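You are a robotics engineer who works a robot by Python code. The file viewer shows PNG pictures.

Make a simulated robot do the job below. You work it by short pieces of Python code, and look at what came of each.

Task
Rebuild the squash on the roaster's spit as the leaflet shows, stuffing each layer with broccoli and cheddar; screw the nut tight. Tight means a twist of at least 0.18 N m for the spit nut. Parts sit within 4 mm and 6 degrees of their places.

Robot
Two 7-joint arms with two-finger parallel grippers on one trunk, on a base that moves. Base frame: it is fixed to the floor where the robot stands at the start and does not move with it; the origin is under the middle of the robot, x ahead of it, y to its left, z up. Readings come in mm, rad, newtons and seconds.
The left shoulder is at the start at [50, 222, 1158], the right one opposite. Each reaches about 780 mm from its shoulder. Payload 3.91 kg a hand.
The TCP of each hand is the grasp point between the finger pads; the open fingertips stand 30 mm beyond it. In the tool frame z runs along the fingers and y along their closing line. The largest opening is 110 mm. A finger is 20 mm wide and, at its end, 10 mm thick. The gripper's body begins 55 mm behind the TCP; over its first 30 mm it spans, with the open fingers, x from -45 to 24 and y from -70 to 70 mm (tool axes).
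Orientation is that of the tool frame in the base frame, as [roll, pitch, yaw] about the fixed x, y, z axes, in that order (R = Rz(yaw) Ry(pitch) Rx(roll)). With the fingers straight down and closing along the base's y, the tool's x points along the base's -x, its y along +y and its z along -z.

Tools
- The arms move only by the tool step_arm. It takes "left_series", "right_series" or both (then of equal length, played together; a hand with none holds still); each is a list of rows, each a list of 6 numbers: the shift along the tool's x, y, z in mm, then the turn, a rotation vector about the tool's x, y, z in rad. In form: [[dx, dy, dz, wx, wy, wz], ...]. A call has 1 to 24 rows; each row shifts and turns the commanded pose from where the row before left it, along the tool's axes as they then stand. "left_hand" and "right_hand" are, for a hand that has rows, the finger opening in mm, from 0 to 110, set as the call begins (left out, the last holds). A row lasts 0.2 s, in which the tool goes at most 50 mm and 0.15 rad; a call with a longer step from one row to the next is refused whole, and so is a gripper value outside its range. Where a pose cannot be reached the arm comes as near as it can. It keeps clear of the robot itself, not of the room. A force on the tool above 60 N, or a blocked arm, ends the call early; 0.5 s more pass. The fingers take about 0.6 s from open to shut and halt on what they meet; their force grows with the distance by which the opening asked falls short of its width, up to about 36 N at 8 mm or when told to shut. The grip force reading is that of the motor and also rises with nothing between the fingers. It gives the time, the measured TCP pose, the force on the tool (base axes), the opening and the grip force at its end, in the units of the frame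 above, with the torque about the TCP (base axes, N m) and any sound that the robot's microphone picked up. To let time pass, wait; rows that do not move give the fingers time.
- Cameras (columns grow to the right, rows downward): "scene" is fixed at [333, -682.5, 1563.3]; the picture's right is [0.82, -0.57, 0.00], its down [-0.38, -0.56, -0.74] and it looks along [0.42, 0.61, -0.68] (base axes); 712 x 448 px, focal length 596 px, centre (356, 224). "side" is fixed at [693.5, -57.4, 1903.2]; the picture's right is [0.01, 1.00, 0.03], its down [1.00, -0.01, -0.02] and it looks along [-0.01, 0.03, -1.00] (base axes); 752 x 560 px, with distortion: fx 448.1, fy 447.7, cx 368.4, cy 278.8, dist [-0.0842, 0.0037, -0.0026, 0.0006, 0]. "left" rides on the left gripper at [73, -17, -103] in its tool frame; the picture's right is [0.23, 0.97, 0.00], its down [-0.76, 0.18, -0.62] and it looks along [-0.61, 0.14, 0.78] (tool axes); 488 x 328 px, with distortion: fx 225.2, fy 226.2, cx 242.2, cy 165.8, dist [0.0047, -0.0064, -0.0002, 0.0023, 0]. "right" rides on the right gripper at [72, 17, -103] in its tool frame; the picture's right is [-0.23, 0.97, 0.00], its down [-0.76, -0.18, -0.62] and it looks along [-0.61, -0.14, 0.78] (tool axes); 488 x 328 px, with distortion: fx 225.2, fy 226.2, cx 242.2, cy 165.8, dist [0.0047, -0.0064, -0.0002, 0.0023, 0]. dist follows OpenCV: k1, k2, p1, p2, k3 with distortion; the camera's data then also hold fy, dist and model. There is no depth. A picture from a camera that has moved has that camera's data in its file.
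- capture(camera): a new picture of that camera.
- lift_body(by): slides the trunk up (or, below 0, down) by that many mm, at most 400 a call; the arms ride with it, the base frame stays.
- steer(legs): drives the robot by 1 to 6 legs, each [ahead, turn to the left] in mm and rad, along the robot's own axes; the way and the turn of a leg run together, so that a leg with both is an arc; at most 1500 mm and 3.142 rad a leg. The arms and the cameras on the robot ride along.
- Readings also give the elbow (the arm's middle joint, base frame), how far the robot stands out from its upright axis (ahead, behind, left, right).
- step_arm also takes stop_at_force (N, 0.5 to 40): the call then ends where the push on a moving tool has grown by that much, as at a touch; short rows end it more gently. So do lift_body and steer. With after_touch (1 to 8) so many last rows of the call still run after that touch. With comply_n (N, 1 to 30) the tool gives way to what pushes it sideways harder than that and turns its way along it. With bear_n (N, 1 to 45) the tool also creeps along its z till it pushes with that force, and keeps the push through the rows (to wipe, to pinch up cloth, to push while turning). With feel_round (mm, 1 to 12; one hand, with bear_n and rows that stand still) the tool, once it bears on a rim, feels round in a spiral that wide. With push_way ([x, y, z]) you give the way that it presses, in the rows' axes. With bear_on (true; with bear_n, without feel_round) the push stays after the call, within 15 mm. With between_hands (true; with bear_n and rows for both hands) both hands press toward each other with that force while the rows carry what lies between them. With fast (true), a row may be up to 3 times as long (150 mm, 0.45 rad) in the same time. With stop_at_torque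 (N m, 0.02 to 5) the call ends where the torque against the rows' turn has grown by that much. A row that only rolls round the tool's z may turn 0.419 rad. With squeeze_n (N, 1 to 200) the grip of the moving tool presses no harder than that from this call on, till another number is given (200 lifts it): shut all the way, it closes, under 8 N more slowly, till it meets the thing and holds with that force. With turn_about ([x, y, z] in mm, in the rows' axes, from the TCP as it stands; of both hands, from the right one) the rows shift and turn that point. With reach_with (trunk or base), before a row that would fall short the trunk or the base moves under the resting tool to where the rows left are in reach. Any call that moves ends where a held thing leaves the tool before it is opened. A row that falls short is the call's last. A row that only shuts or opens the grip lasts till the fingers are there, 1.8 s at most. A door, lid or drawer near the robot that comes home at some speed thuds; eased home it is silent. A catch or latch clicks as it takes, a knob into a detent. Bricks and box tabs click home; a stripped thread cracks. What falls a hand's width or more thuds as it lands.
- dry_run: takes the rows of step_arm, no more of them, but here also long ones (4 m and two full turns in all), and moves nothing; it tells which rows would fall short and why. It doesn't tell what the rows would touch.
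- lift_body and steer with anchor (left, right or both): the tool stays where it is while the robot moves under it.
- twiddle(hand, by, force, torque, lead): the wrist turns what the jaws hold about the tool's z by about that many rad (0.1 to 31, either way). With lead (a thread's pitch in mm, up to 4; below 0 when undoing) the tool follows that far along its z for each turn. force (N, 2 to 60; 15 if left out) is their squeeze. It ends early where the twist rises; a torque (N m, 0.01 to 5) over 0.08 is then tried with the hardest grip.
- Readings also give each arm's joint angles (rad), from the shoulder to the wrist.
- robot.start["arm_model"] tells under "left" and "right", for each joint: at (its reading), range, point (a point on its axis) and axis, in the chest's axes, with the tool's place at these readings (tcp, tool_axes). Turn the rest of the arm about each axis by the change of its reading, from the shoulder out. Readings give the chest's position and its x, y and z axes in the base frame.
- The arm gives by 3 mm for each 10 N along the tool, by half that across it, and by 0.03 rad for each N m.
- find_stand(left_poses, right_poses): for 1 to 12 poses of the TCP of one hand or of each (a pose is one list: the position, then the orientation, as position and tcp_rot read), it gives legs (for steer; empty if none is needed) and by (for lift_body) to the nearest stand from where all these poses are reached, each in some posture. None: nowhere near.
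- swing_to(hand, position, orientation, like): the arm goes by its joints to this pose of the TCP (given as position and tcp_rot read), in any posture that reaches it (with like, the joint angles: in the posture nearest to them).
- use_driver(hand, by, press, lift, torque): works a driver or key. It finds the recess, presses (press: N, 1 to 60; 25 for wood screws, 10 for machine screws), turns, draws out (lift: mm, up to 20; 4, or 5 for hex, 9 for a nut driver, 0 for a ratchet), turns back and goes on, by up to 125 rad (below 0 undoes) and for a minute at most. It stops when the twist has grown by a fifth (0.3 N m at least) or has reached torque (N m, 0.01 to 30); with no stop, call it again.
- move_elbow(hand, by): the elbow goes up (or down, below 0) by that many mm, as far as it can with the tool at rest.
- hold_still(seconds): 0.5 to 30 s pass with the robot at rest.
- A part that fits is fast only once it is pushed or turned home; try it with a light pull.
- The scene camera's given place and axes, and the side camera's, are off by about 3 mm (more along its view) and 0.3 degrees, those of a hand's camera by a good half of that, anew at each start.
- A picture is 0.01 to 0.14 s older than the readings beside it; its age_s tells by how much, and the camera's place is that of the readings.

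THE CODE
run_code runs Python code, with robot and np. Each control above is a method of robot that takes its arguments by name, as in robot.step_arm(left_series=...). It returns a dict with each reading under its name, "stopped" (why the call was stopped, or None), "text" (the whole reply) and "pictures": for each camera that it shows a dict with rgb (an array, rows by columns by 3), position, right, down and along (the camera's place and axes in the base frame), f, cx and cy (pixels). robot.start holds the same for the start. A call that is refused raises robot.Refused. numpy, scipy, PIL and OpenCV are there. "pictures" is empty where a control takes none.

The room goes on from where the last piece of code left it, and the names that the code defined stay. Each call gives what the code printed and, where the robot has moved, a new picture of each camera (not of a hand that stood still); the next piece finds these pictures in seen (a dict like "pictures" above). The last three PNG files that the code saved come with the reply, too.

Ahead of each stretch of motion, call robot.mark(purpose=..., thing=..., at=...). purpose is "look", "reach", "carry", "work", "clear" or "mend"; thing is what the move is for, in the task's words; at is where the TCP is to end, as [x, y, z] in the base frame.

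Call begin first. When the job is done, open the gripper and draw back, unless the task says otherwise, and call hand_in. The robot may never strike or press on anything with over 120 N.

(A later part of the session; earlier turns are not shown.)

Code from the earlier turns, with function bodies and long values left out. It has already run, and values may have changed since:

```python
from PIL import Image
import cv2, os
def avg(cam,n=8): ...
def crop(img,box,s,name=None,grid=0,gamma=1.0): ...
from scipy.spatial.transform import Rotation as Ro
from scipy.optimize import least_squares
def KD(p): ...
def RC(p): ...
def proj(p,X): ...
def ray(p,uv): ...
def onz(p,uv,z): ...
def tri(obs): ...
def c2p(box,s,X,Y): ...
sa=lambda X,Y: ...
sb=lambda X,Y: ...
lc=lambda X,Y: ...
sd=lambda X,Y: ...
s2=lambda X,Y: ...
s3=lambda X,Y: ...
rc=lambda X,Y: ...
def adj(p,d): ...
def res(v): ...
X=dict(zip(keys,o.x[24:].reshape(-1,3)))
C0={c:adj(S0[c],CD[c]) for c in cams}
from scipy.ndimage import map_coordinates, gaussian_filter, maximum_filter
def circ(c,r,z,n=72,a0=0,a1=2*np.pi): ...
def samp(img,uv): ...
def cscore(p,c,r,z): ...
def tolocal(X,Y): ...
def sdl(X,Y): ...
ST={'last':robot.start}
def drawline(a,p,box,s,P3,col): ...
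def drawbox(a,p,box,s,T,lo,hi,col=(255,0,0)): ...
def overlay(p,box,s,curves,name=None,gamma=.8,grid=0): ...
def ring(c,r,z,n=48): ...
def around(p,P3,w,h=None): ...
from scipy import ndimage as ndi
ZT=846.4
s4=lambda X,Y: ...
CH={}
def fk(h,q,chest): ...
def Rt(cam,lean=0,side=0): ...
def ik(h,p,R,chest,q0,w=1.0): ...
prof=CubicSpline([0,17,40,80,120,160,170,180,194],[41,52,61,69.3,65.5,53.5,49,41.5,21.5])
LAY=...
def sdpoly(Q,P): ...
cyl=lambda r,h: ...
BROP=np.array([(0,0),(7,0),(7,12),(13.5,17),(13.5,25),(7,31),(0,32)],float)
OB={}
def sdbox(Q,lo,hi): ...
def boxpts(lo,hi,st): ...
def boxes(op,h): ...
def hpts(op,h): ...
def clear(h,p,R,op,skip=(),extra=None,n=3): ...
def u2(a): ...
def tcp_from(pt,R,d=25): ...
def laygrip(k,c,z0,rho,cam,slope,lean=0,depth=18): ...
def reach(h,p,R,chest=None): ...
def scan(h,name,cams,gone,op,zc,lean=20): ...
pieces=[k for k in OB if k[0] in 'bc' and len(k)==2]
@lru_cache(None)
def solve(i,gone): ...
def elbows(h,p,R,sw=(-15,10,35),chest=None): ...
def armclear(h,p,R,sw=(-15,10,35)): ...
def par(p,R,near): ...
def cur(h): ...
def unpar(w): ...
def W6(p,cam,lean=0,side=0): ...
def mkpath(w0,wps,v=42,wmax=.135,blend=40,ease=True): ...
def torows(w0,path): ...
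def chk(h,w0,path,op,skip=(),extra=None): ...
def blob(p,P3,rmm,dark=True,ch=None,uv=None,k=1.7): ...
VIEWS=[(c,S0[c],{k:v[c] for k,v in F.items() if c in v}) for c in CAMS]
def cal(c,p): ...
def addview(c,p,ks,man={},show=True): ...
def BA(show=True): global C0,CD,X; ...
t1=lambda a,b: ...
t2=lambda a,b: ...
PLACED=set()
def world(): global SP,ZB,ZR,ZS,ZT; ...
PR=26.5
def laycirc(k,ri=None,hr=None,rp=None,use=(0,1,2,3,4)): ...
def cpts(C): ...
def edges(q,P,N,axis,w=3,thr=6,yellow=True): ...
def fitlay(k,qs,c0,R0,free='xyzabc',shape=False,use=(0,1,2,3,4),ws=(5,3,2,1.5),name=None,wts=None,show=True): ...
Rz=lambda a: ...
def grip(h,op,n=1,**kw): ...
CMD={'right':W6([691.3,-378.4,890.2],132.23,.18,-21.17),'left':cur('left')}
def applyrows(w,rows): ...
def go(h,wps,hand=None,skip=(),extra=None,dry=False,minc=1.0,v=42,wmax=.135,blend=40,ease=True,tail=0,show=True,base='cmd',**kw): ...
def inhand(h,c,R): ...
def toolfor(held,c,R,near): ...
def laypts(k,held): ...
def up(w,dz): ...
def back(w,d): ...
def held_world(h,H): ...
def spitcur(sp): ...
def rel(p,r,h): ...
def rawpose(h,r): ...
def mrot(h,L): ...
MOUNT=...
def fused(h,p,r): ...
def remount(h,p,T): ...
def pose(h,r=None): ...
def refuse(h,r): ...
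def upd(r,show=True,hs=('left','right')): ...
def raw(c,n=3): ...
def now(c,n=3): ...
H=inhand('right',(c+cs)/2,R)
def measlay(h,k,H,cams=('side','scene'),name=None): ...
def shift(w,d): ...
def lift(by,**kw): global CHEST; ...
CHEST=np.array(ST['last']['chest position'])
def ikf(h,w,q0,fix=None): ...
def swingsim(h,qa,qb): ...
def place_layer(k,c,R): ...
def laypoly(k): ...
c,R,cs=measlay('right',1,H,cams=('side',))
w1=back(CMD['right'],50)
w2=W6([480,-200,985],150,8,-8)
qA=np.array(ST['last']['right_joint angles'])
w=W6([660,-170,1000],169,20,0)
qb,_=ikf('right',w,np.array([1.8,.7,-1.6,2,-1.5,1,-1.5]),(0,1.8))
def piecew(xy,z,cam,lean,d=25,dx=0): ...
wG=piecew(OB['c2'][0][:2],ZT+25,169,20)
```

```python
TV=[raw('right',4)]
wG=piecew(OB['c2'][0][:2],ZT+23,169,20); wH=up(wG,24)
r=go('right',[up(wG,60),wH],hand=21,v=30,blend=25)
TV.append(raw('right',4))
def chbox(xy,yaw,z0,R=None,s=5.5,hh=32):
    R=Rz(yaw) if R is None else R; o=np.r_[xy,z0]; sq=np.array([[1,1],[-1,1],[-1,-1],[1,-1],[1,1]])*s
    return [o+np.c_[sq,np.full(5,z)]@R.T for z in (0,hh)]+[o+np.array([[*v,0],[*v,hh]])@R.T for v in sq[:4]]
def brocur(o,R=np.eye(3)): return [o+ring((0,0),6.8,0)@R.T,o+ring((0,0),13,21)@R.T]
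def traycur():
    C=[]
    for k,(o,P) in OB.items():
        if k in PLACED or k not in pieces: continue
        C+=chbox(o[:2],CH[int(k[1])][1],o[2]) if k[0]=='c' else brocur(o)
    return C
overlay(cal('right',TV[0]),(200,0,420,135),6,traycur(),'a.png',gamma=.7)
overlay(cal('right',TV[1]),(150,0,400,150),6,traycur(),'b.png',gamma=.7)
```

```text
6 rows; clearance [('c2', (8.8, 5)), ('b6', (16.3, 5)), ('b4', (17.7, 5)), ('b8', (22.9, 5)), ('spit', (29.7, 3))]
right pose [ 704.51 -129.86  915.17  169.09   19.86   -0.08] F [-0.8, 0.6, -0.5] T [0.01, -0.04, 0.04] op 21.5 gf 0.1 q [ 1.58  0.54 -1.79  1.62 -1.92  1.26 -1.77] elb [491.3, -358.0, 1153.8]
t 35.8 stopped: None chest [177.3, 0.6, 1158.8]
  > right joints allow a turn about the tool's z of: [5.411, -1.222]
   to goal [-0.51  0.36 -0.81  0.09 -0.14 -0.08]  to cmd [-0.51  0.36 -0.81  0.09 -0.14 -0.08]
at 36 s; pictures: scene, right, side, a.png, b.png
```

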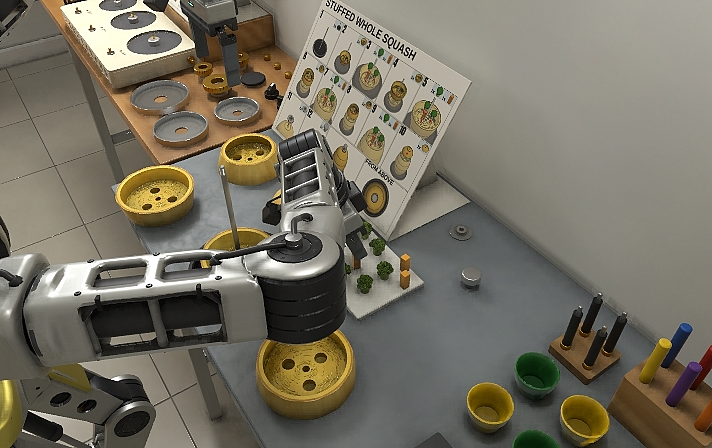

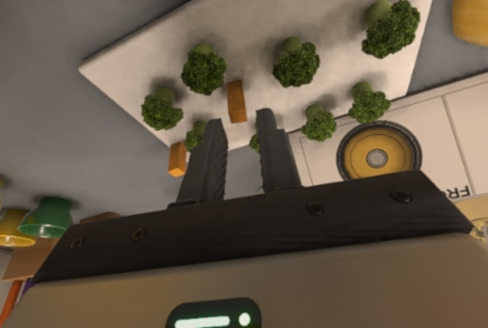

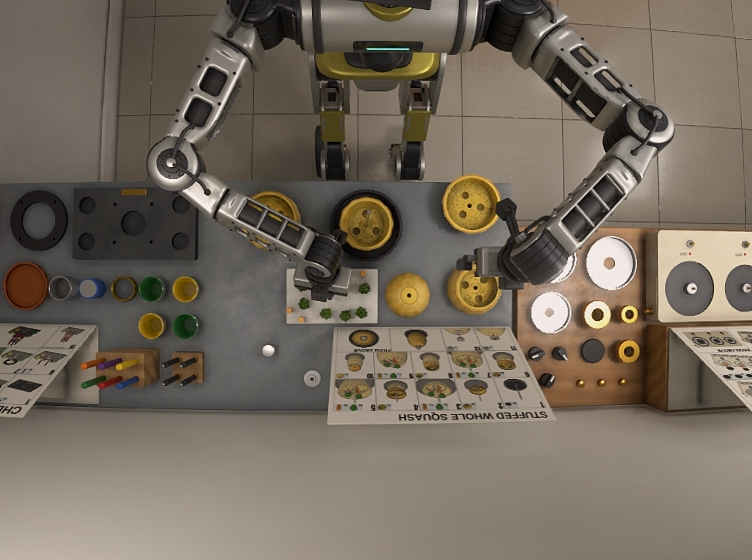

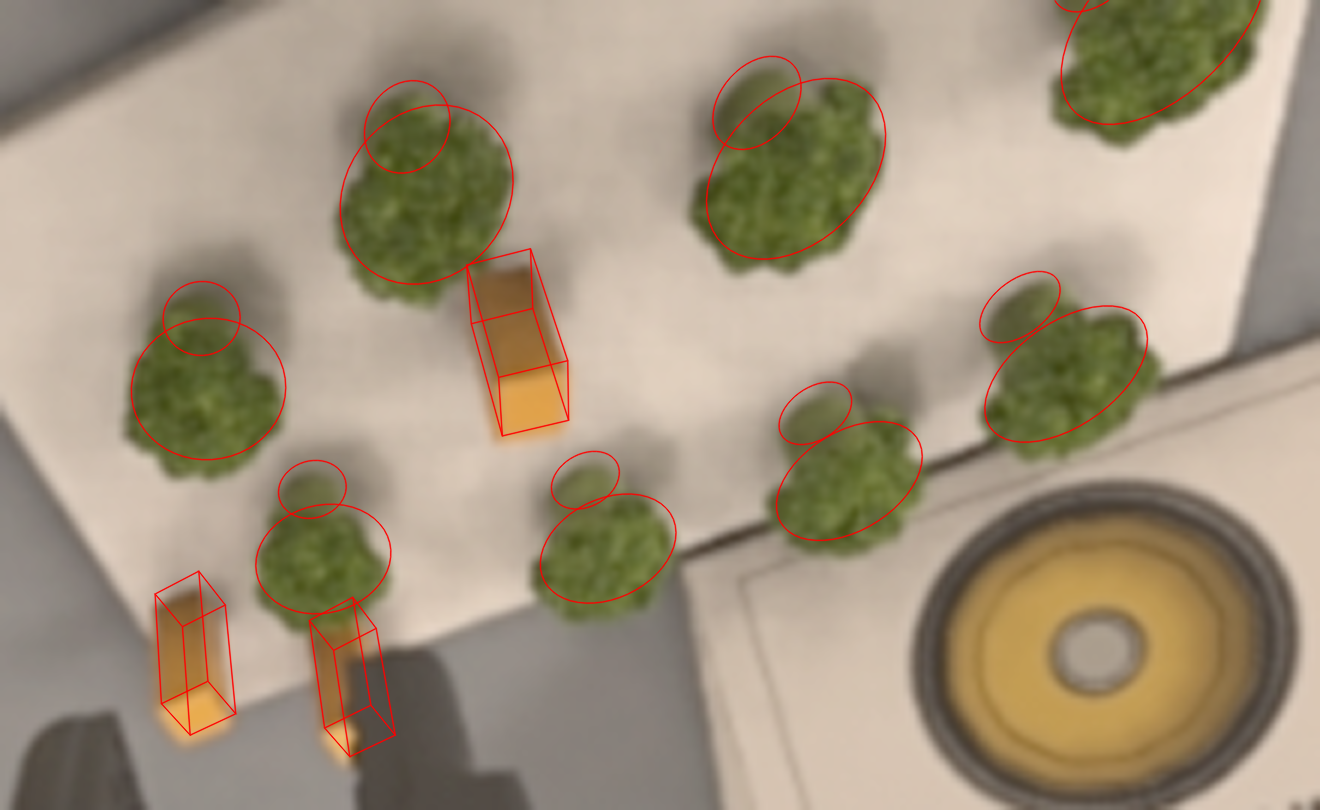

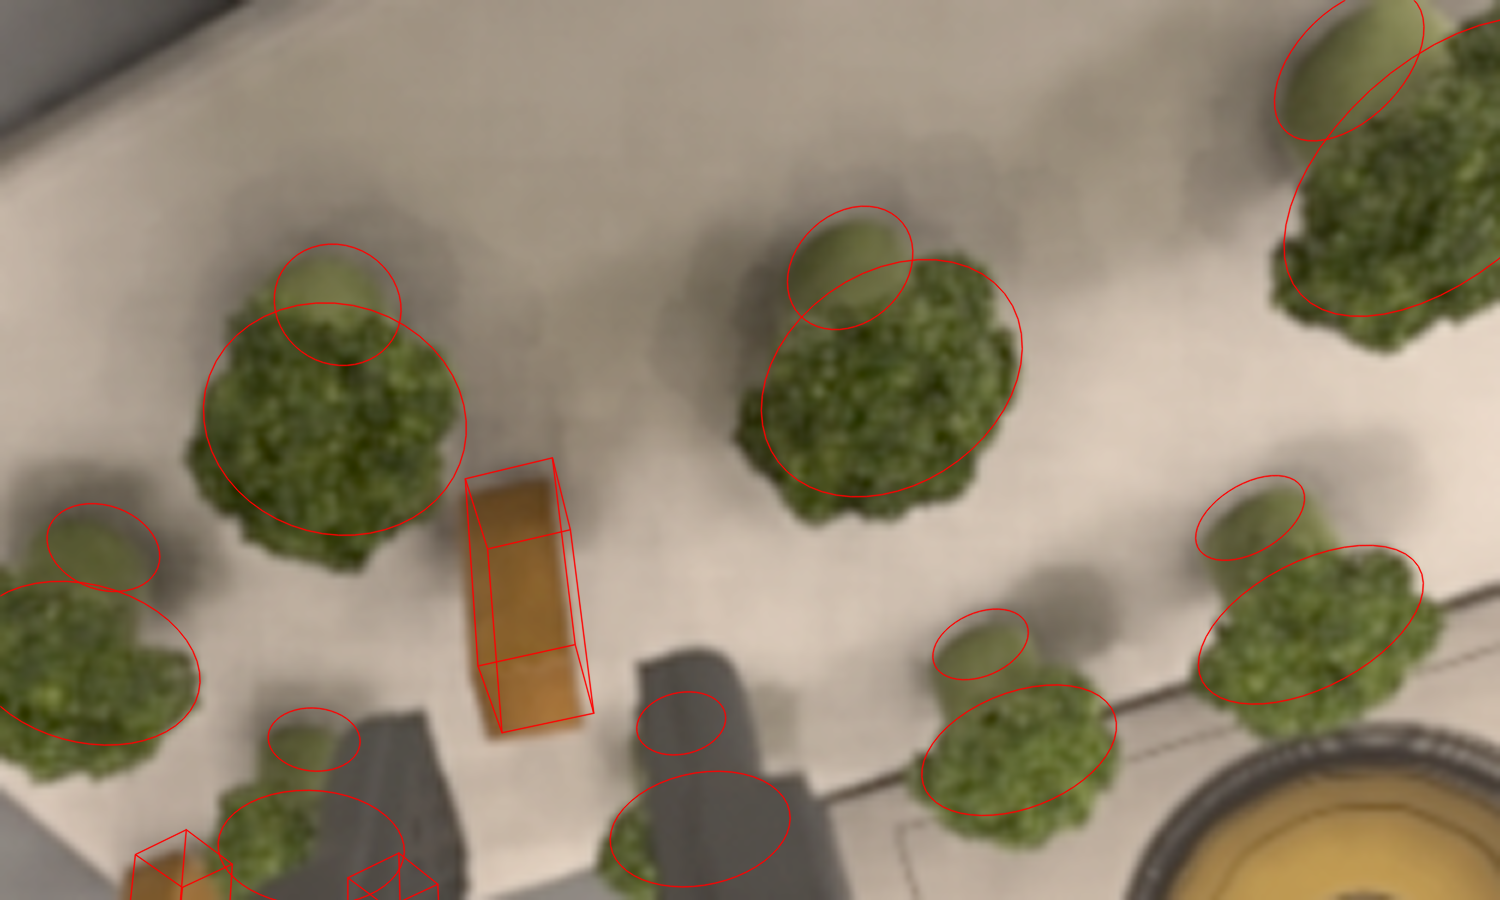

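```python
from scipy.spatial import ConvexHull
def colorfeat(img,kind):
    I=img.astype(float); s=I.sum(-1)+30
    if kind=='c': return (I[...,0]-I[...,2])/s*300
    if kind=='b': return (I[...,1]-I[...,2]-.3*(I[...,0]-I[...,1]))/s*300
def hullsamp(q,P,step=1.0,trim=1.0):
    uv=proj(q,P); hv=ConvexHull(uv).vertices; out=[]
    for i,j in zip(hv,np.roll(hv,-1)):
        L=np.linalg.norm(uv[j]-uv[i]); n=max(1,int((L-2*trim)/step))
        for t in ((np.linspace(trim/L,1-trim/L,n)) if n>1 else [.5]): out.append((i,j,t))
    I,J,T=map(np.array,zip(*out)); e=uv[J]-uv[I]; nn=np.c_[e[:,1],-e[:,0]]; nn/=np.linalg.norm(nn,axis=1,keepdims=True)
    return I,J,T,nn
def edge1(q,a,n,kind,w,frac=.5):
    "where the blend from the thing's colour to the background's is half way"
    s=np.arange(-w-2,w+2.01,.25); uv=a[:,None]+n[:,None]*s[None,:,None]; img=q['rgb'].astype(float)
    I=np.stack([map_coordinates(img[...,i],[uv[...,1],uv[...,0]],order=1,mode='nearest') for i in range(3)],-1)
    g=colorfeat(I,kind); d=-ndi.gaussian_filter1d(g,2,axis=1,order=1,mode='nearest')*4; d[:,:8]=0; d[:,-8:]=0
    j=d.argmax(1); off=np.zeros(len(j)); ok=(d.max(1)>5)&(j>8)&(j<len(s)-9)
    for i in np.where(ok)[0]:
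        A,B=I[i,j[i]-8],I[i,j[i]+8]; t=(I[i,j[i]-8:j[i]+9]-A)@(B-A)/((B-A)@(B-A)+1e-6); off[i]=np.interp(frac,np.maximum.accumulate(t),s[j[i]-8:j[i]+9])
    H_,W_=img.shape[:2]; ok&=(a[:,0]>3)&(a[:,0]<W_-4)&(a[:,1]>3)&(a[:,1]<H_-4)
    return a+n*off[:,None],ok
def fingermask(q,h,op,grow=1.5):
    m=np.zeros(q['rgb'].shape[:2],np.uint8); p,R=pose(h)
    for lo,hi in boxes(op,h)[:6]:
        P=p+boxpts(lo,hi,100)@R.T
        if ((P-q['position'])@RC(q))[:,2].min()>5: cv2.fillConvexPoly(m,cv2.convexHull(np.round(proj(q,P)).astype(np.int32)),1)
    return ndi.binary_dilation(m,iterations=int(grow))
CS=[5.4,30.]
def chpts(s,hh): return np.array([[x*s,y*s,z] for z in (0,hh) for x in(-1,1) for y in(-1,1)],float)
def fitconv(qs,model,sh,o0,R0,kind,free='xyzc',shape=(),ws=(3,2,1.5),masks=None,prior=None,name=None,sel=None,show=True):
    o_=np.array(o0,float); R=np.array(R0); sh=np.array(sh,float); m=np.array([f in free for f in 'xyzabc']+[i in shape for i in range(len(sh))]); tot=np.zeros(len(m))
    for w in ws:
        P=o_+model(*sh)@R.T; E=[]
        for iq,q in enumerate(qs):
            I,J,T,n=hullsamp(q,P); a=proj(q,P[I]+(P[J]-P[I])*T[:,None]); e,ok=edge1(q,a,n,kind,w if q['f']<300 else min(w,2))
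            if masks and masks[iq] is not None: ok&=~masks[iq][np.clip(np.round(a[:,1]).astype(int),0,masks[iq].shape[0]-1),np.clip(np.round(a[:,0]).astype(int),0,masks[iq].shape[1]-1)]
            if sel: ok&=sel(model(*sh)[I]+(model(*sh)[J]-model(*sh)[I])*T[:,None],n,q,R)
            E.append((I,J,T,n,e,ok))
        def res(v):
            x=np.zeros(len(m)); x[m]=v; P=o_+x[:3]+model(*(sh+x[6:]))@(Ro.from_rotvec(x[3:6]/20).as_matrix()@R).T
            r=[((proj(q,P[I]+(P[J]-P[I])*T[:,None])-e)*n).sum(1)[ok] for q,(I,J,T,n,e,ok) in zip(qs,E)]
            return np.concatenate(r+[((tot+x)*(prior if prior is not None else .02))[m]])
        s_=least_squares(res,np.zeros(m.sum()),loss='soft_l1',f_scale=.3); x=np.zeros(len(m)); x[m]=s_.x; tot+=x
        o_=o_+x[:3]; R=Ro.from_rotvec(x[3:6]/20).as_matrix()@R; sh=sh+x[6:]
    if show: print(kind,'o',o_,'tilt',np.degrees(R[:2,2]),'yaw',round(np.degrees(np.arctan2(R[1,0],R[0,0])),1),'shape',sh,'n',[int(e[5].sum()) for e in E],'mad',np.median(abs(s_.fun)).round(2))
    if name:
        T_=[]; P=o_+model(*sh)@R.T
        for q,e in zip(qs,E):
            hv=ConvexHull(proj(q,P)).vertices; hw=int(max(np.ptp(proj(q,P),axis=0).max()*.95,12)); bx=around(q,P.mean(0),hw); s=max(2,300//hw)
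            a=overlay(q,bx,s,[P[np.r_[hv,hv[0]]]],gamma=.7)
            for uv in e[4][e[5]]: cv2.circle(a,tuple(int(round(v)) for v in (uv-bx[:2]+.5)*s-.5),2,(0,255,255),-1)
            T_.append(cv2.resize(a,(480,480)))
        Image.fromarray(np.hstack(T_)).save(name)
    return o_,R,sh
qs=[cal('right',TV[0]),cal('right',TV[1]),C0['scene'],C0['side'],C0['left']]
o2,R2,sh=fitconv(qs,chpts,CS,OB['c2'][0],Rz(-11),'c',shape=(0,1),name='a.png')
for i in range(4): fitconv(qs[i:i+1],chpts,sh,o2,R2,'c',free='xy')
print(OB['c2'][0])
```

```text
c o [ 713.15 -132.94  848.68] tilt [0. 0.] yaw -15.6 shape [ 5.58 30.4 ] n [52, 100, 32, 10, 38] mad 0.15
c o [ 713.61 -132.73  848.68] tilt [0. 0.] yaw -15.6 shape [ 5.58 30.4 ] n [54] mad 0.15
c o [ 712.99 -132.92  848.68] tilt [0. 0.] yaw -15.6 shape [ 5.58 30.4 ] n [100] mad 0.11
c o [ 713.2  -133.02  848.68] tilt [0. 0.] yaw -15.6 shape [ 5.58 30.4 ] n [32] mad 0.08
c o [ 713.65 -132.96  848.68] tilt [0. 0.] yaw -15.6 shape [ 5.58 30.4 ] n [10] mad 0.16
[ 713.41 -131.86  845.49]
at 36 s; pictures: none, as the robot has not moved
```

```python
ZT=848.6; CS=[5.55,30.4]; OB['c2']=(o2,cyl(7.5,30.4)); CH[2]=(o2[:2],-15.6)
ql1=cal('left',VIEWS[5][1]); qr1=cal('right',VIEWS[4][1]); qt0,qt1=cal('right',TV[0]),cal('right',TV[1])
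for k,qs in [(1,[C0['scene'],C0['side'],ql1,qr1]),(3,[C0['scene'],C0['side'],qt0,qr1]),(4,[C0['scene'],C0['side'],qr1,C0['left']])]:
    o,R,_=fitconv(qs,chpts,CS,np.r_[X['ch%d'%k][:2]+[0,-.7],ZT],Rz(CH[k][1]),'c',free='xyc',ws=(2,1.5,1.5))
    CH[k]=(o[:2],np.degrees(np.arctan2(R[1,0],R[0,0]))); OB['c%d'%k]=(o,cyl(7.5,30.4))
def bropts(r0,rc,zc,hc):
    P=[circ((0,0),r0,0,20)]+[circ((0,0),rc*np.cos(t),zc+hc*np.sin(t),20) for t in np.radians([-30,0,25,50,75])]
    return np.vstack(P)
BS=[6.,12.5,20.,8.]
selb=lambda P,n,q,R:(P[:,2]<.01)|(P[:,2]>BS[2]-BS[3]*.55)
for k,qs in [(1,[ql1,C0['scene'],C0['side'],qr1]),(2,[qt0,qt1,C0['scene'],C0['side']]),(3,[qt0,qt1,C0['scene'],C0['side']]),(4,[qt0,qt1,C0['scene'],C0['side'],ql1]),(5,[qt0,C0['scene'],C0['side'],ql1]),(6,[qt0,qt1,C0['scene'],C0['side']]),(7,[qt0,C0['scene'],C0['side'],qr1]),(8,[qt0,qt1,C0['scene'],C0['side'],qr1])]:
    o,R,sh=fitconv(qs,bropts,BS,np.r_[OB['b%d'%k][0][:2]+[0,-.7],ZT],np.eye(3),'b',free='xy',shape=(0,1,2,3),sel=selb,ws=(2.5,2,2),name='a.png' if k==4 else 'b.png' if k==2 else None)
    OB['b%d'%k]=(o,BROP)
```

```text
c o [669.28 -40.55 848.6 ] tilt [0. 0.] yaw -13.5 shape [ 5.55 30.4 ] n [32, 10, 54, 42] mad 0.23
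c o [ 751.89 -211.36  848.6 ] tilt [0. 0.] yaw -1.0 shape [ 5.55 30.4 ] n [33, 10, 49, 27] mad 0.2
c o [ 773.47 -183.71  848.6 ] tilt [0. 0.] yaw 8.0 shape [ 5.55 30.4 ] n [33, 10, 27, 37] mad 0.21
b o [703.34 -38.03 848.6 ] tilt [0. 0.] yaw 0.0 shape [ 6.84 13.4  18.06 11.91] n [16, 22, 20, 24] mad 0.23
b o [759.26 -45.81 848.6 ] tilt [0. 0.] yaw 0.0 shape [ 6.68 13.36 20.82  9.11] n [25, 37, 25, 20] mad 0.34
b o [765.66 -82.47 848.6 ] tilt [0. 0.] yaw 0.0 shape [ 7.16 13.34 18.05 12.64] n [24, 31, 24, 20] mad 0.3
b o [701.98 -88.33 848.6 ] tilt [0. 0.] yaw 0.0 shape [ 7.45 13.56 19.7   7.24] n [33, 51, 24, 20, 24] mad 0.39
b o [ 760.77 -127.32  848.6 ] tilt [0. 0.] yaw 0.0 shape [ 7.15 13.09 19.97  8.85] n [26, 24, 20, 22] mad 0.25
b o [ 681.14 -139.95  848.6 ] tilt [0. 0.] yaw 0.0 shape [ 7.44 13.06 21.46  6.42] n [36, 41, 24, 20] mad 0.42
b o [ 737.33 -177.53  848.6 ] tilt [0. 0.] yaw 0.0 shape [ 6.6  12.84 22.16  4.28] n [25, 26, 20, 24] mad 0.23
b o [ 694.99 -182.68  848.6 ] tilt [0. 0.] yaw 0.0 shape [ 6.83 13.51 19.25 11.6 ] n [21, 36, 22, 20, 23] mad 0.32
at 36 s; pictures: b.png
```

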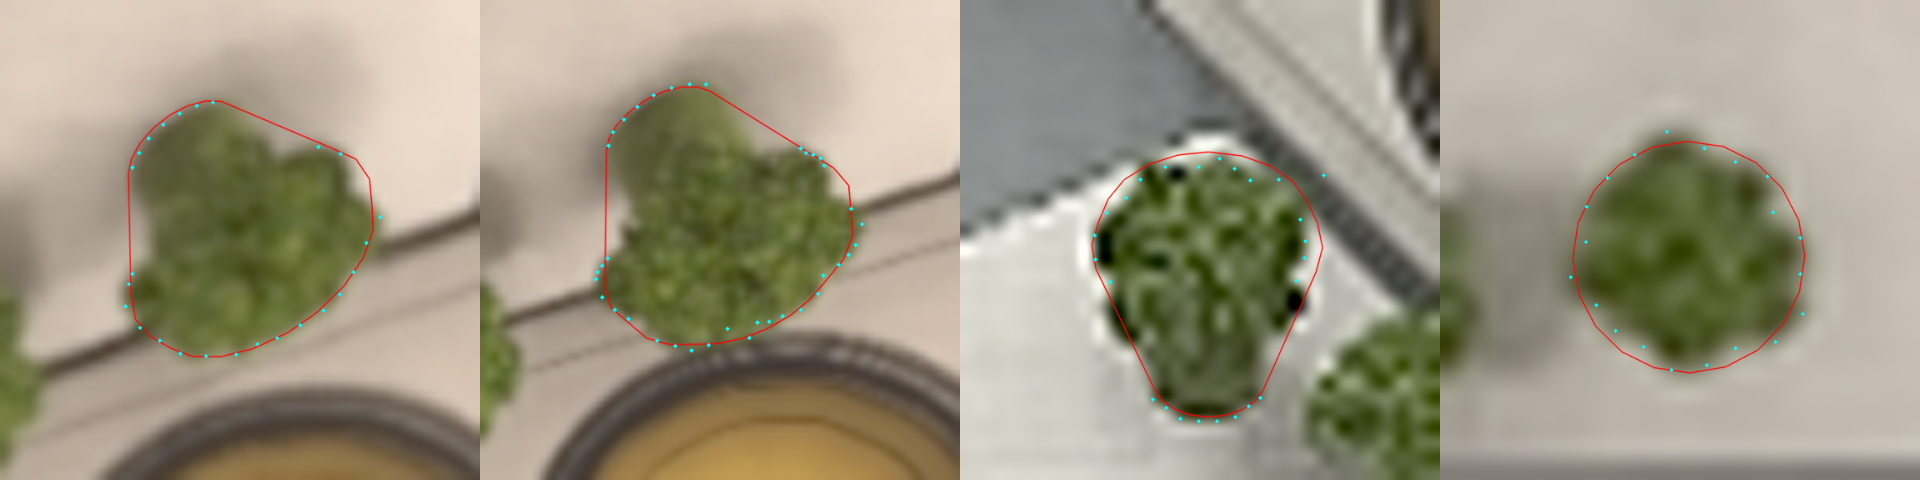

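```python
BS=[7.,13.3,20.,9.]
BROP=np.array([(0,0),(7,0),(7,11),(13.6,16),(13.6,23),(7,29),(0,30)],float)
for k in range(1,9): OB['b%d'%k]=(OB['b%d'%k][0],BROP)
def errcomp(h,w,g=.6):
    "aim so that the part of the tracking error that persists is taken out"
    w=np.array(w,float); w[:3]-=g*np.clip((cur(h)-CMD[h])[:3],-2,2); return w
oc=np.array([713.0,-132.9,ZT])
wG=piecew(oc[:2],ZT+22,164.5,20)
robot.mark(purpose='reach',thing='cheddar',at=list(wG[:3]))
r=go('right',[errcomp('right',wG)],v=9,skip=('c2',))
r=grip('right',0,squeeze_n=12)
q=now('right'); fm=fingermask(q,'right',r['right_opening'])
og,Rg,_=fitconv([q],chpts,CS,oc,Rz(-15.5),'c',free='xy',masks=[fm],name='a.png')
```

```text
4 rows; clearance [('b6', (4.6, 3)), ('b4', (9.1, 3)), ('tray', (14.4, 3)), ('b7', (15.0, 2)), ('b8', (18.7, 1))]
right pose [ 705.62 -129.95  895.06  164.68   19.89    0.03] F [-0.2, 0.3, 0.8] T [-0.02, -0.02, -0.03] op 21.5 gf 0.0 q [ 1.54  0.51 -1.81  1.59 -1.96  1.26 -1.69] elb [497.4, -350.9, 1145.8]
t 36.9 stopped: None chest [177.4, 0.6, 1158.8]
  > right joints allow a turn about the tool's z of: [5.236, -1.396]
   to goal [ 0.55  0.88  0.48  0.18 -0.11  0.03]  to cmd [ 0.55  0.88  0.48  0.18 -0.11  0.03]
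right pose [ 705.54 -129.81  895.05  164.71   19.89   -0.01] F [0.6, -0.1, 0.4] T [-0.01, -0.02, -0.01] op 11.3 gf 9.8 q [ 1.54  0.51 -1.81  1.59 -1.96  1.26 -1.69] elb [497.4, -350.9, 1145.8]
t 38.1 stopped: None chest [177.4, 0.5, 1158.8]
  > right joints allow a turn about the tool's z of: [5.236, -1.396]
c o [ 714.65 -133.08  848.6 ] tilt [0. 0.] yaw -15.5 shape [ 5.55 30.4 ] n [41] mad 0.22
at 38 s; pictures: scene, right, side, a.png
```

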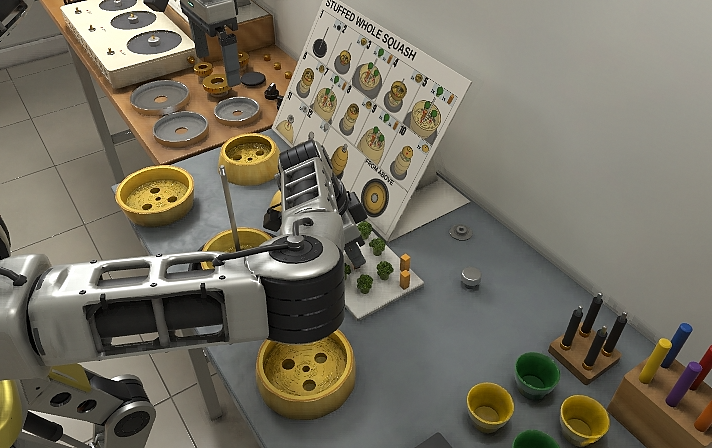

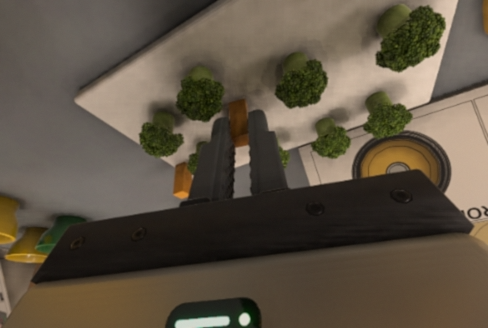

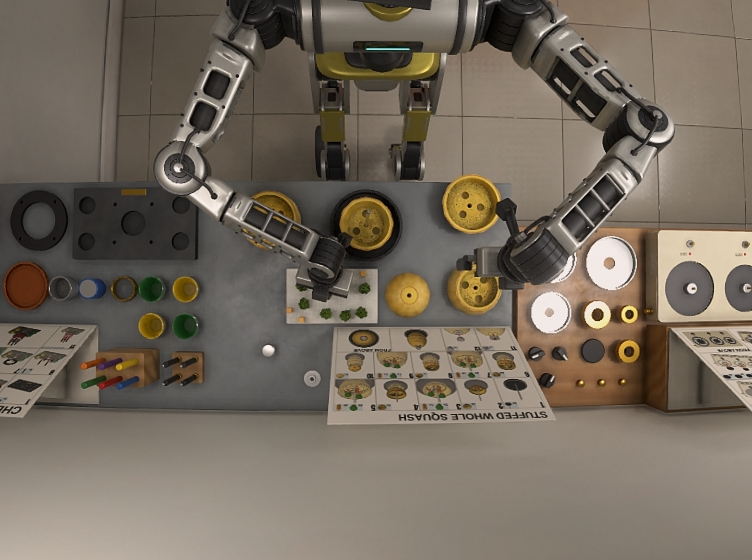

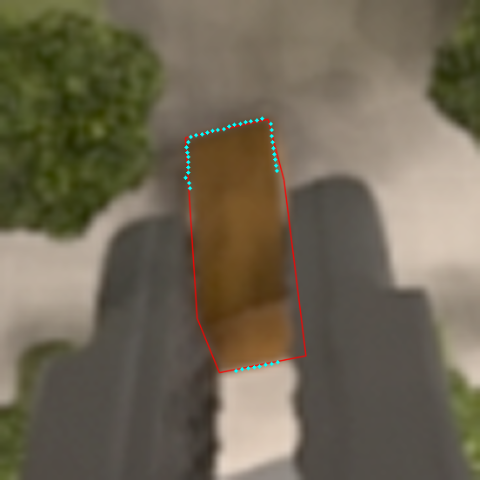

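```python
Hc=inhand('right',og,Rz(-15.4)); Hw=inhand('right',np.r_[oc[:2]+[.15,0],ZT],Rz(-15.4)); print(Hc[0],Hw[0])
def onray(h,H,t):
    "slide the held estimate along the camera's ray"
    d=H[0]-MOUNT[h][0]; return H[0]+t*d/np.linalg.norm(d),H[1]
def pocket(k,a):
    c,R=LAY[k]['pose']; yaw=np.degrees(np.arctan2(R[1,0],R[0,0])); b=yaw+120*round((a-yaw)/120); return c+PR*u2(b),b
H=onray('right',Hc,-.9); H[0][1]*=.5; print(H[0])
def piecepts(kind,H):
    Q=boxpts(np.array([-5.6,-5.6,0]),np.array([5.6,5.6,30.4]),4) if kind=='c' else np.vstack([circ((0,0),r,z,16) for r,z in BROP[1:-1]])
    return H[0]+Q@H[1].T
pk,b=pocket(1,180)
wP=toolfor(H,pk+[0,0,4],Rz(b-180),180); print(wP)
w1=up(CMD['right'],62); w2=wP.copy(); w2[:3]=[505,-135,w1[2]]; w2[3]=175; w3=wP.copy(); w3[0]-=7; w3[2]+=34
PLACED.add('c2'); del OB['c2']
ex=piecepts('c',H)
go('right',[w1,w2,w3,wP],extra=ex,dry=True,blend=[35,45,15],skip=('tray',))
```

```text
[ 6.73 -0.76 46.97] [ 8.14 -0.98 46.46]
[ 7.09 -0.33 46.15]
[520.66 -32.79 914.91 180.51  19.89  -0.01]
11 rows; clearance [('L1', (3.7, 10)), ('spit', (9.4, 10)), ('b6', (11.8, 0)), ('b4', (17.6, 0)), ('roaster', (22.7, 10))]
every row is in reach
at 38 s; pictures: scene, side
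```

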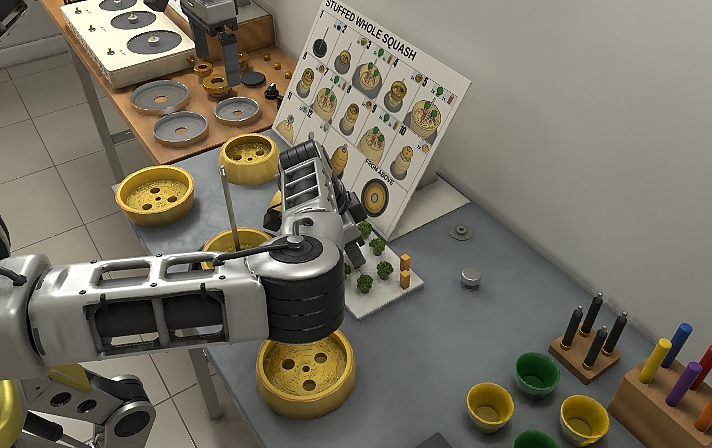

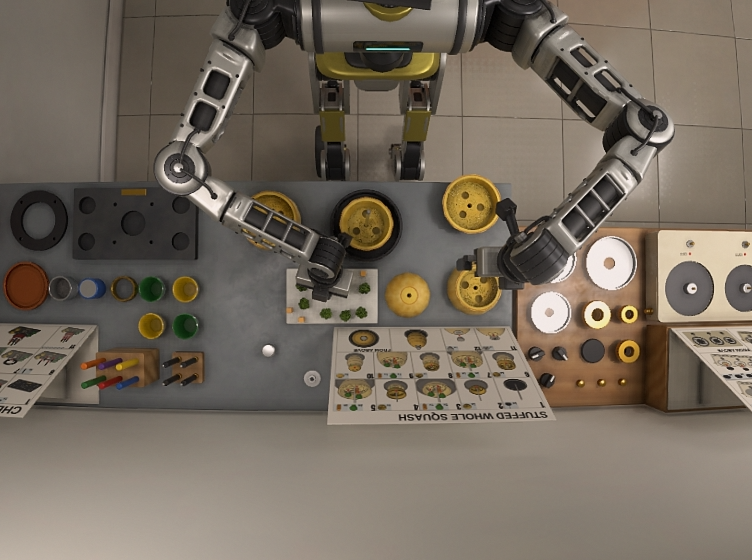

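```python
import inspect
def mkpath(w0,wps,v=42,wmax=.135,blend=40,ease=True):
    P=[np.array(w0,float)]+[np.array(w,float) for w in wps]; D=[P[0]]
    for i in range(1,len(P)-1):
        a,b,c=P[i-1],P[i],P[i+1]; la=np.linalg.norm((b-a)[:3])+1e-6; lc=np.linalg.norm((c-b)[:3])+1e-6
        bl=blend[i-1] if np.ndim(blend) else blend
        A=b+(a-b)*min(bl/la,.5); C=b+(c-b)*min(bl/lc,.5)
        D+=list(np.linspace(D[-1],A,20)[1:])
        D+=[(1-t)**2*A+2*t*(1-t)*b+t*t*C for t in np.linspace(0,1,15)[1:]]
    D+=list(np.linspace(D[-1],P[-1],20)[1:]); D=np.array(D)
    Rs=Ro.from_matrix([unpar(w)[1] for w in D]); ang=(Rs[:-1].inv()*Rs[1:]).magnitude()
    s=np.r_[0,np.cumsum(np.maximum(np.linalg.norm(np.diff(D[:,:3],axis=0),axis=1)/v,ang/wmax)+1e-9)]
    L=s[-1]; n=1; ei,eo=(max(.35,min(1,8/v)),max(.18,min(1,3/v)))
    while True:
        k=np.arange(1,n+1); wt=np.minimum(1,np.minimum(k*ei,(n+1-k)*eo)) if ease else np.ones(n)
        if wt.sum()>=L-1e-6: break
        n+=1
    q=np.cumsum(wt)/wt.sum()*L
    return np.stack([np.interp(q,s,D[:,j]) for j in range(6)],1)
w3[0]-=4
robot.mark(purpose='carry',thing='cheddar',at=list(wP[:3]-[0,0,12]))
r=go('right',[w1,w2,w3,wP],extra=ex,blend=[35,45,15],skip=('tray',),v=34)
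def relook(h,k,kind,H,use,name='a.png'):
    q=now(h,4); o,R=held_world(h,H); c0,R0=LAY[k]['pose']
    c,Rl,_=fitlay(k,[q],c0,R0,'xyzc',use=use,ws=(3,2,1.5))
    C=(chbox(o[:2],0,o[2],R,CS[0],CS[1]) if kind=='c' else brocur(o,R))+[c+ring(cc,rr,cc[2])@Rl.T for cc,rr,n in laycirc(k)]
    bx=around(q,o+[0,0,8],62,50)
    Image.fromarray(np.hstack([overlay(q,bx,7,C,gamma=.7),overlay(q,bx,7,[],gamma=.7)])).save(name)
    yaw=np.degrees(np.arctan2(Rl[1,0],Rl[0,0])); pk=min([c+PR*u2(yaw+a) for a in(0,120,240)],key=lambda p:np.linalg.norm(p-o))
    print('piece',o,'tilt',np.degrees(R[:2,2]),'pocket',pk,'pocket-piece',pk-o); return q,o,R,pk
q,o,R,pk=relook('right',1,'c',H,(1,3,4))
```

```text
14 rows; clearance [('L1', (3.7, 13)), ('b6', (8.5, 0)), ('spit', (9.4, 13)), ('b4', (15.6, 0)), ('b7', (20.7, 0))]
right pose [521.38 -32.97 913.47 180.58  19.95   0.07] F [0.6, -0.3, 0.3] T [-0.01, 0.0, 0.02] op 11.3 gf 9.8 q [ 1.6   0.36 -1.84  2.19 -2.04  1.45 -1.25] elb [514.0, -309.2, 1158.1]
t 41.3 stopped: None chest [177.6, 0.4, 1155.9]
  > right joints allow a turn about the tool's z of: [4.712, -1.92]
   to goal [ 0.72 -0.18 -1.44  0.07  0.06  0.08]  to cmd [ 0.72 -0.18 -1.44  0.07  0.06  0.08]
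L1 c [556.22 -32.26 864.56] tilt(deg x,y) [0. 0.] yaw 60.2 shape [52.59 24.31  8.8 ] n [84] mad 0.08
piece [530.46 -33.26 867.67] tilt [-0.06  0.07] pocket [529.72 -32.35 864.56] pocket-piece [-0.74  0.92 -3.11]
at 41 s; pictures: scene, right, side, a.png
```

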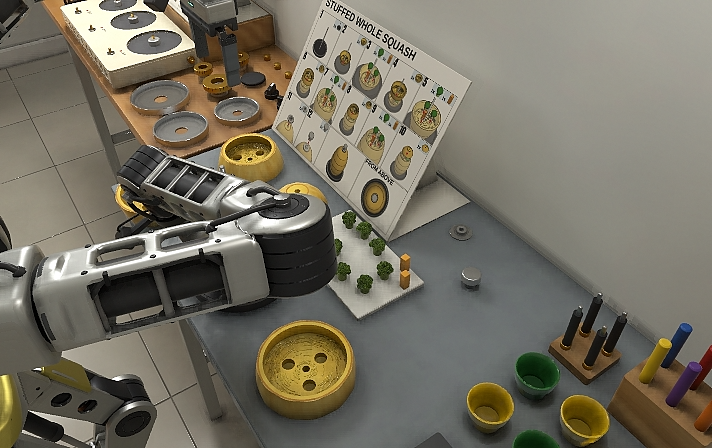

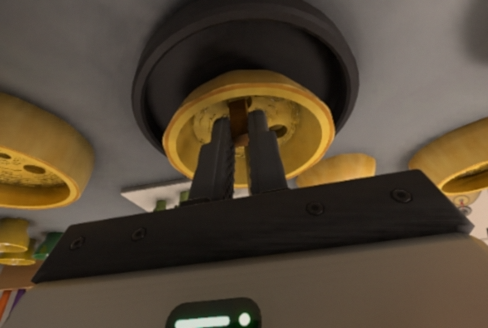

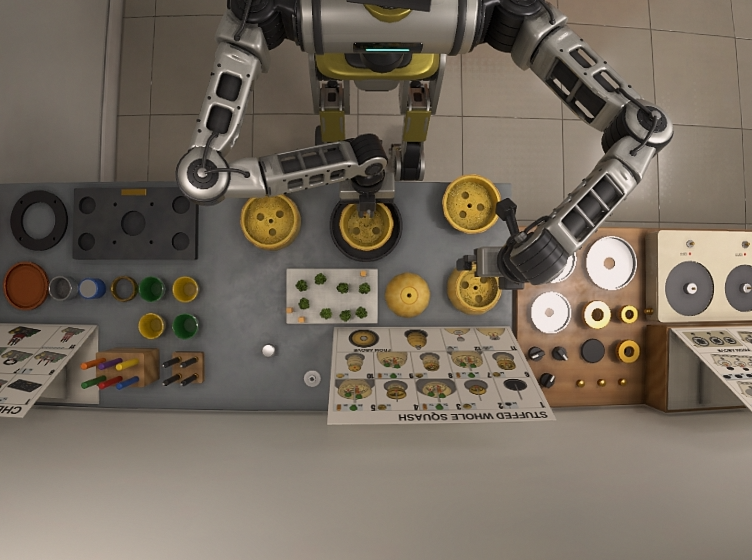

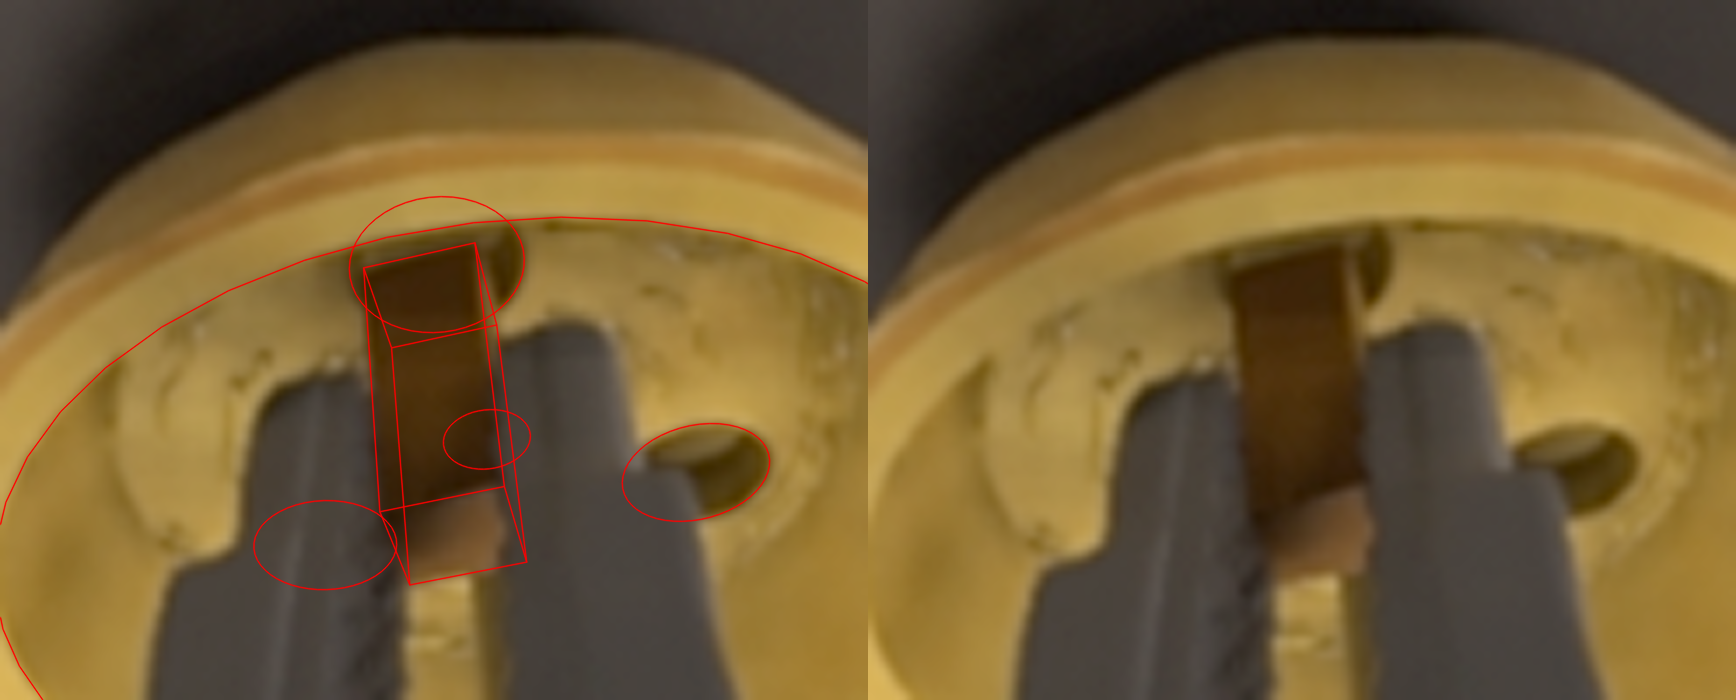

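```python
def insert(h,H,d,depth,f=2.0,v=1.6):
    w1=shift(CMD[h],[d[0],d[1],-.4]); w2=shift(CMD[h],[d[0],d[1],d[2]-depth]); p0=mkpath(CMD[h],[w1],5); path=np.vstack([p0,mkpath(w1,[w2],v,ease=False)])
    rows=torows(CMD[h],path); r=upd(robot.step_arm(**{h+'_series':rows},stop_at_force=f),True,(h,))
    CMD[h]=cur(h) if r['stopped'] else applyrows(CMD[h],rows)
    return r
r=insert('right',H,pk-o,9.5)
q,o,R,pk=relook('right',1,'c',H,(1,3,4))
```

```text
right pose [520.16 -31.81 902.34 180.58  19.91   0.06] F [-0.8, -0.2, 0.5] T [0.02, 0.0, -0.01] op 11.3 gf 9.8 q [ 1.58  0.35 -1.86  2.18 -2.07  1.44 -1.24] elb [516.5, -305.7, 1152.7]
t 43.6 stopped: None chest [177.6, 0.4, 1155.9]
  > right joints allow a turn about the tool's z of: [4.712, -1.92]
L1 c [555.88 -32.33 864.39] tilt(deg x,y) [0. 0.] yaw 60.0 shape [52.59 24.31  8.8 ] n [75] mad 0.13
piece [529.22 -32.1  856.53] tilt [-0.02  0.07] pocket [529.38 -32.32 864.39] pocket-piece [ 0.16 -0.22  7.85]
at 44 s; pictures: scene, right, side, a.png
```

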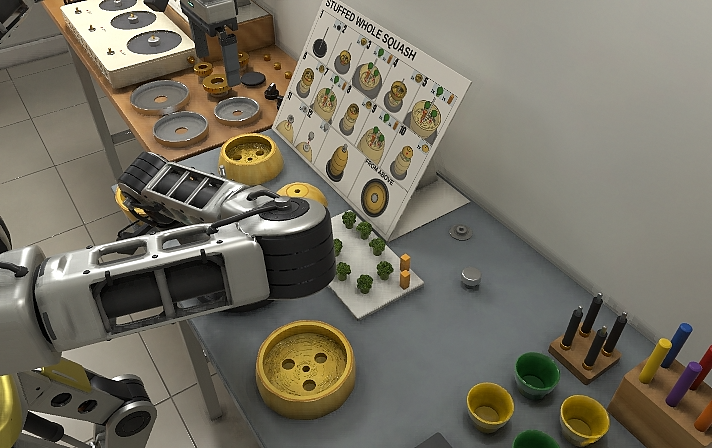

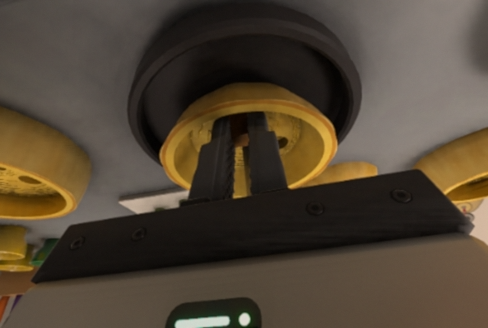

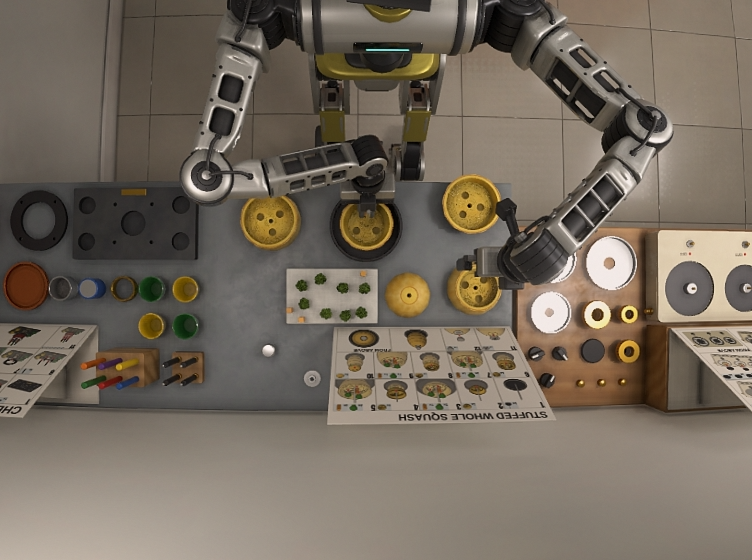

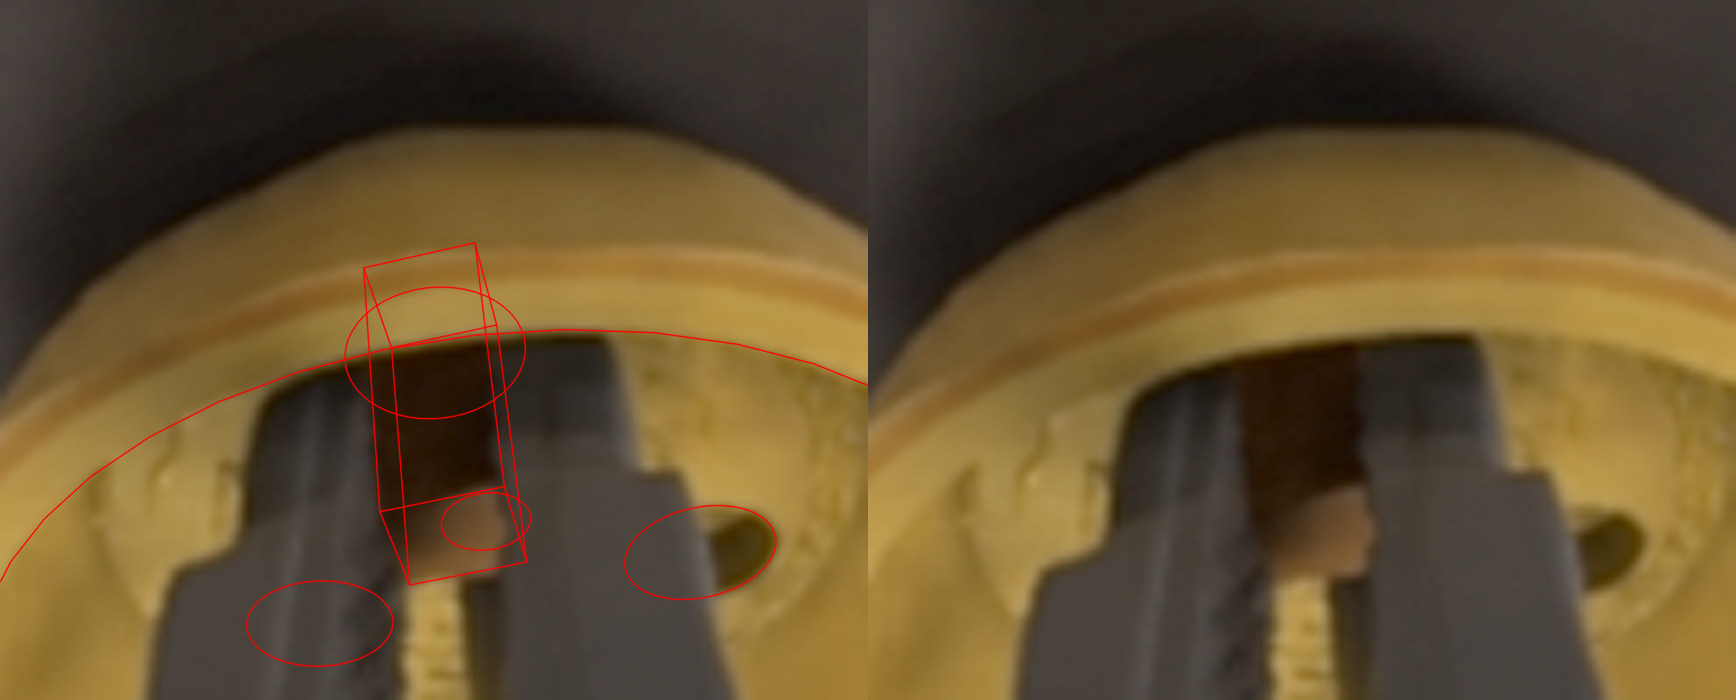

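```python
r=go('right',[up(CMD['right'],-3)],v=.8,ease=False,stop_at_force=2,minc=-5,skip=('L1',))
q,o,R,pk=relook('right',1,'c',H,(1,3,4))
```

```text
4 rows; clearance [('spit', (10.1, 0)), ('roaster', (21.3, 3)), ('table', (29.1, 3)), ('arm', (47.3, 3)), ('tray', (116.3, 3))]
right pose [520.08 -31.41 900.32 180.55  19.95   0.08] F [-0.4, 0.5, 0.1] T [0.01, -0.01, 0.0] op 11.3 gf 10.1 q [ 1.57  0.35 -1.86  2.18 -2.08  1.44 -1.24] elb [514.5, -305.2, 1150.4]
t 45.3 stopped: stopped in row 4 (right hand): the force on the tool changed by as much as was asked; the commanded pose now lies on the row's line, as far along as the tool got chest [177.5, 0.4, 1155.9]
  > right joints allow a turn about the tool's z of: [4.712, -1.92]
  > stopped in row 4 (right hand): the force on the tool changed by as much as was asked; the commanded pose now lies on the row's line, as far along as the tool got
   to goal [0.16 0.46 1.03 0.04 0.06 0.09]  to cmd [0. 0. 0. 0. 0. 0.]
L1 c [555.65 -32.28 864.68] tilt(deg x,y) [0. 0.] yaw 59.5 shape [52.59 24.31  8.8 ] n [70] mad 0.1
piece [529.17 -31.72 854.53] tilt [-0.06  0.09] pocket [529.15 -32.04 864.68] pocket-piece [-0.02 -0.32 10.15]
at 45 s; pictures: scene, side, a.png
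```

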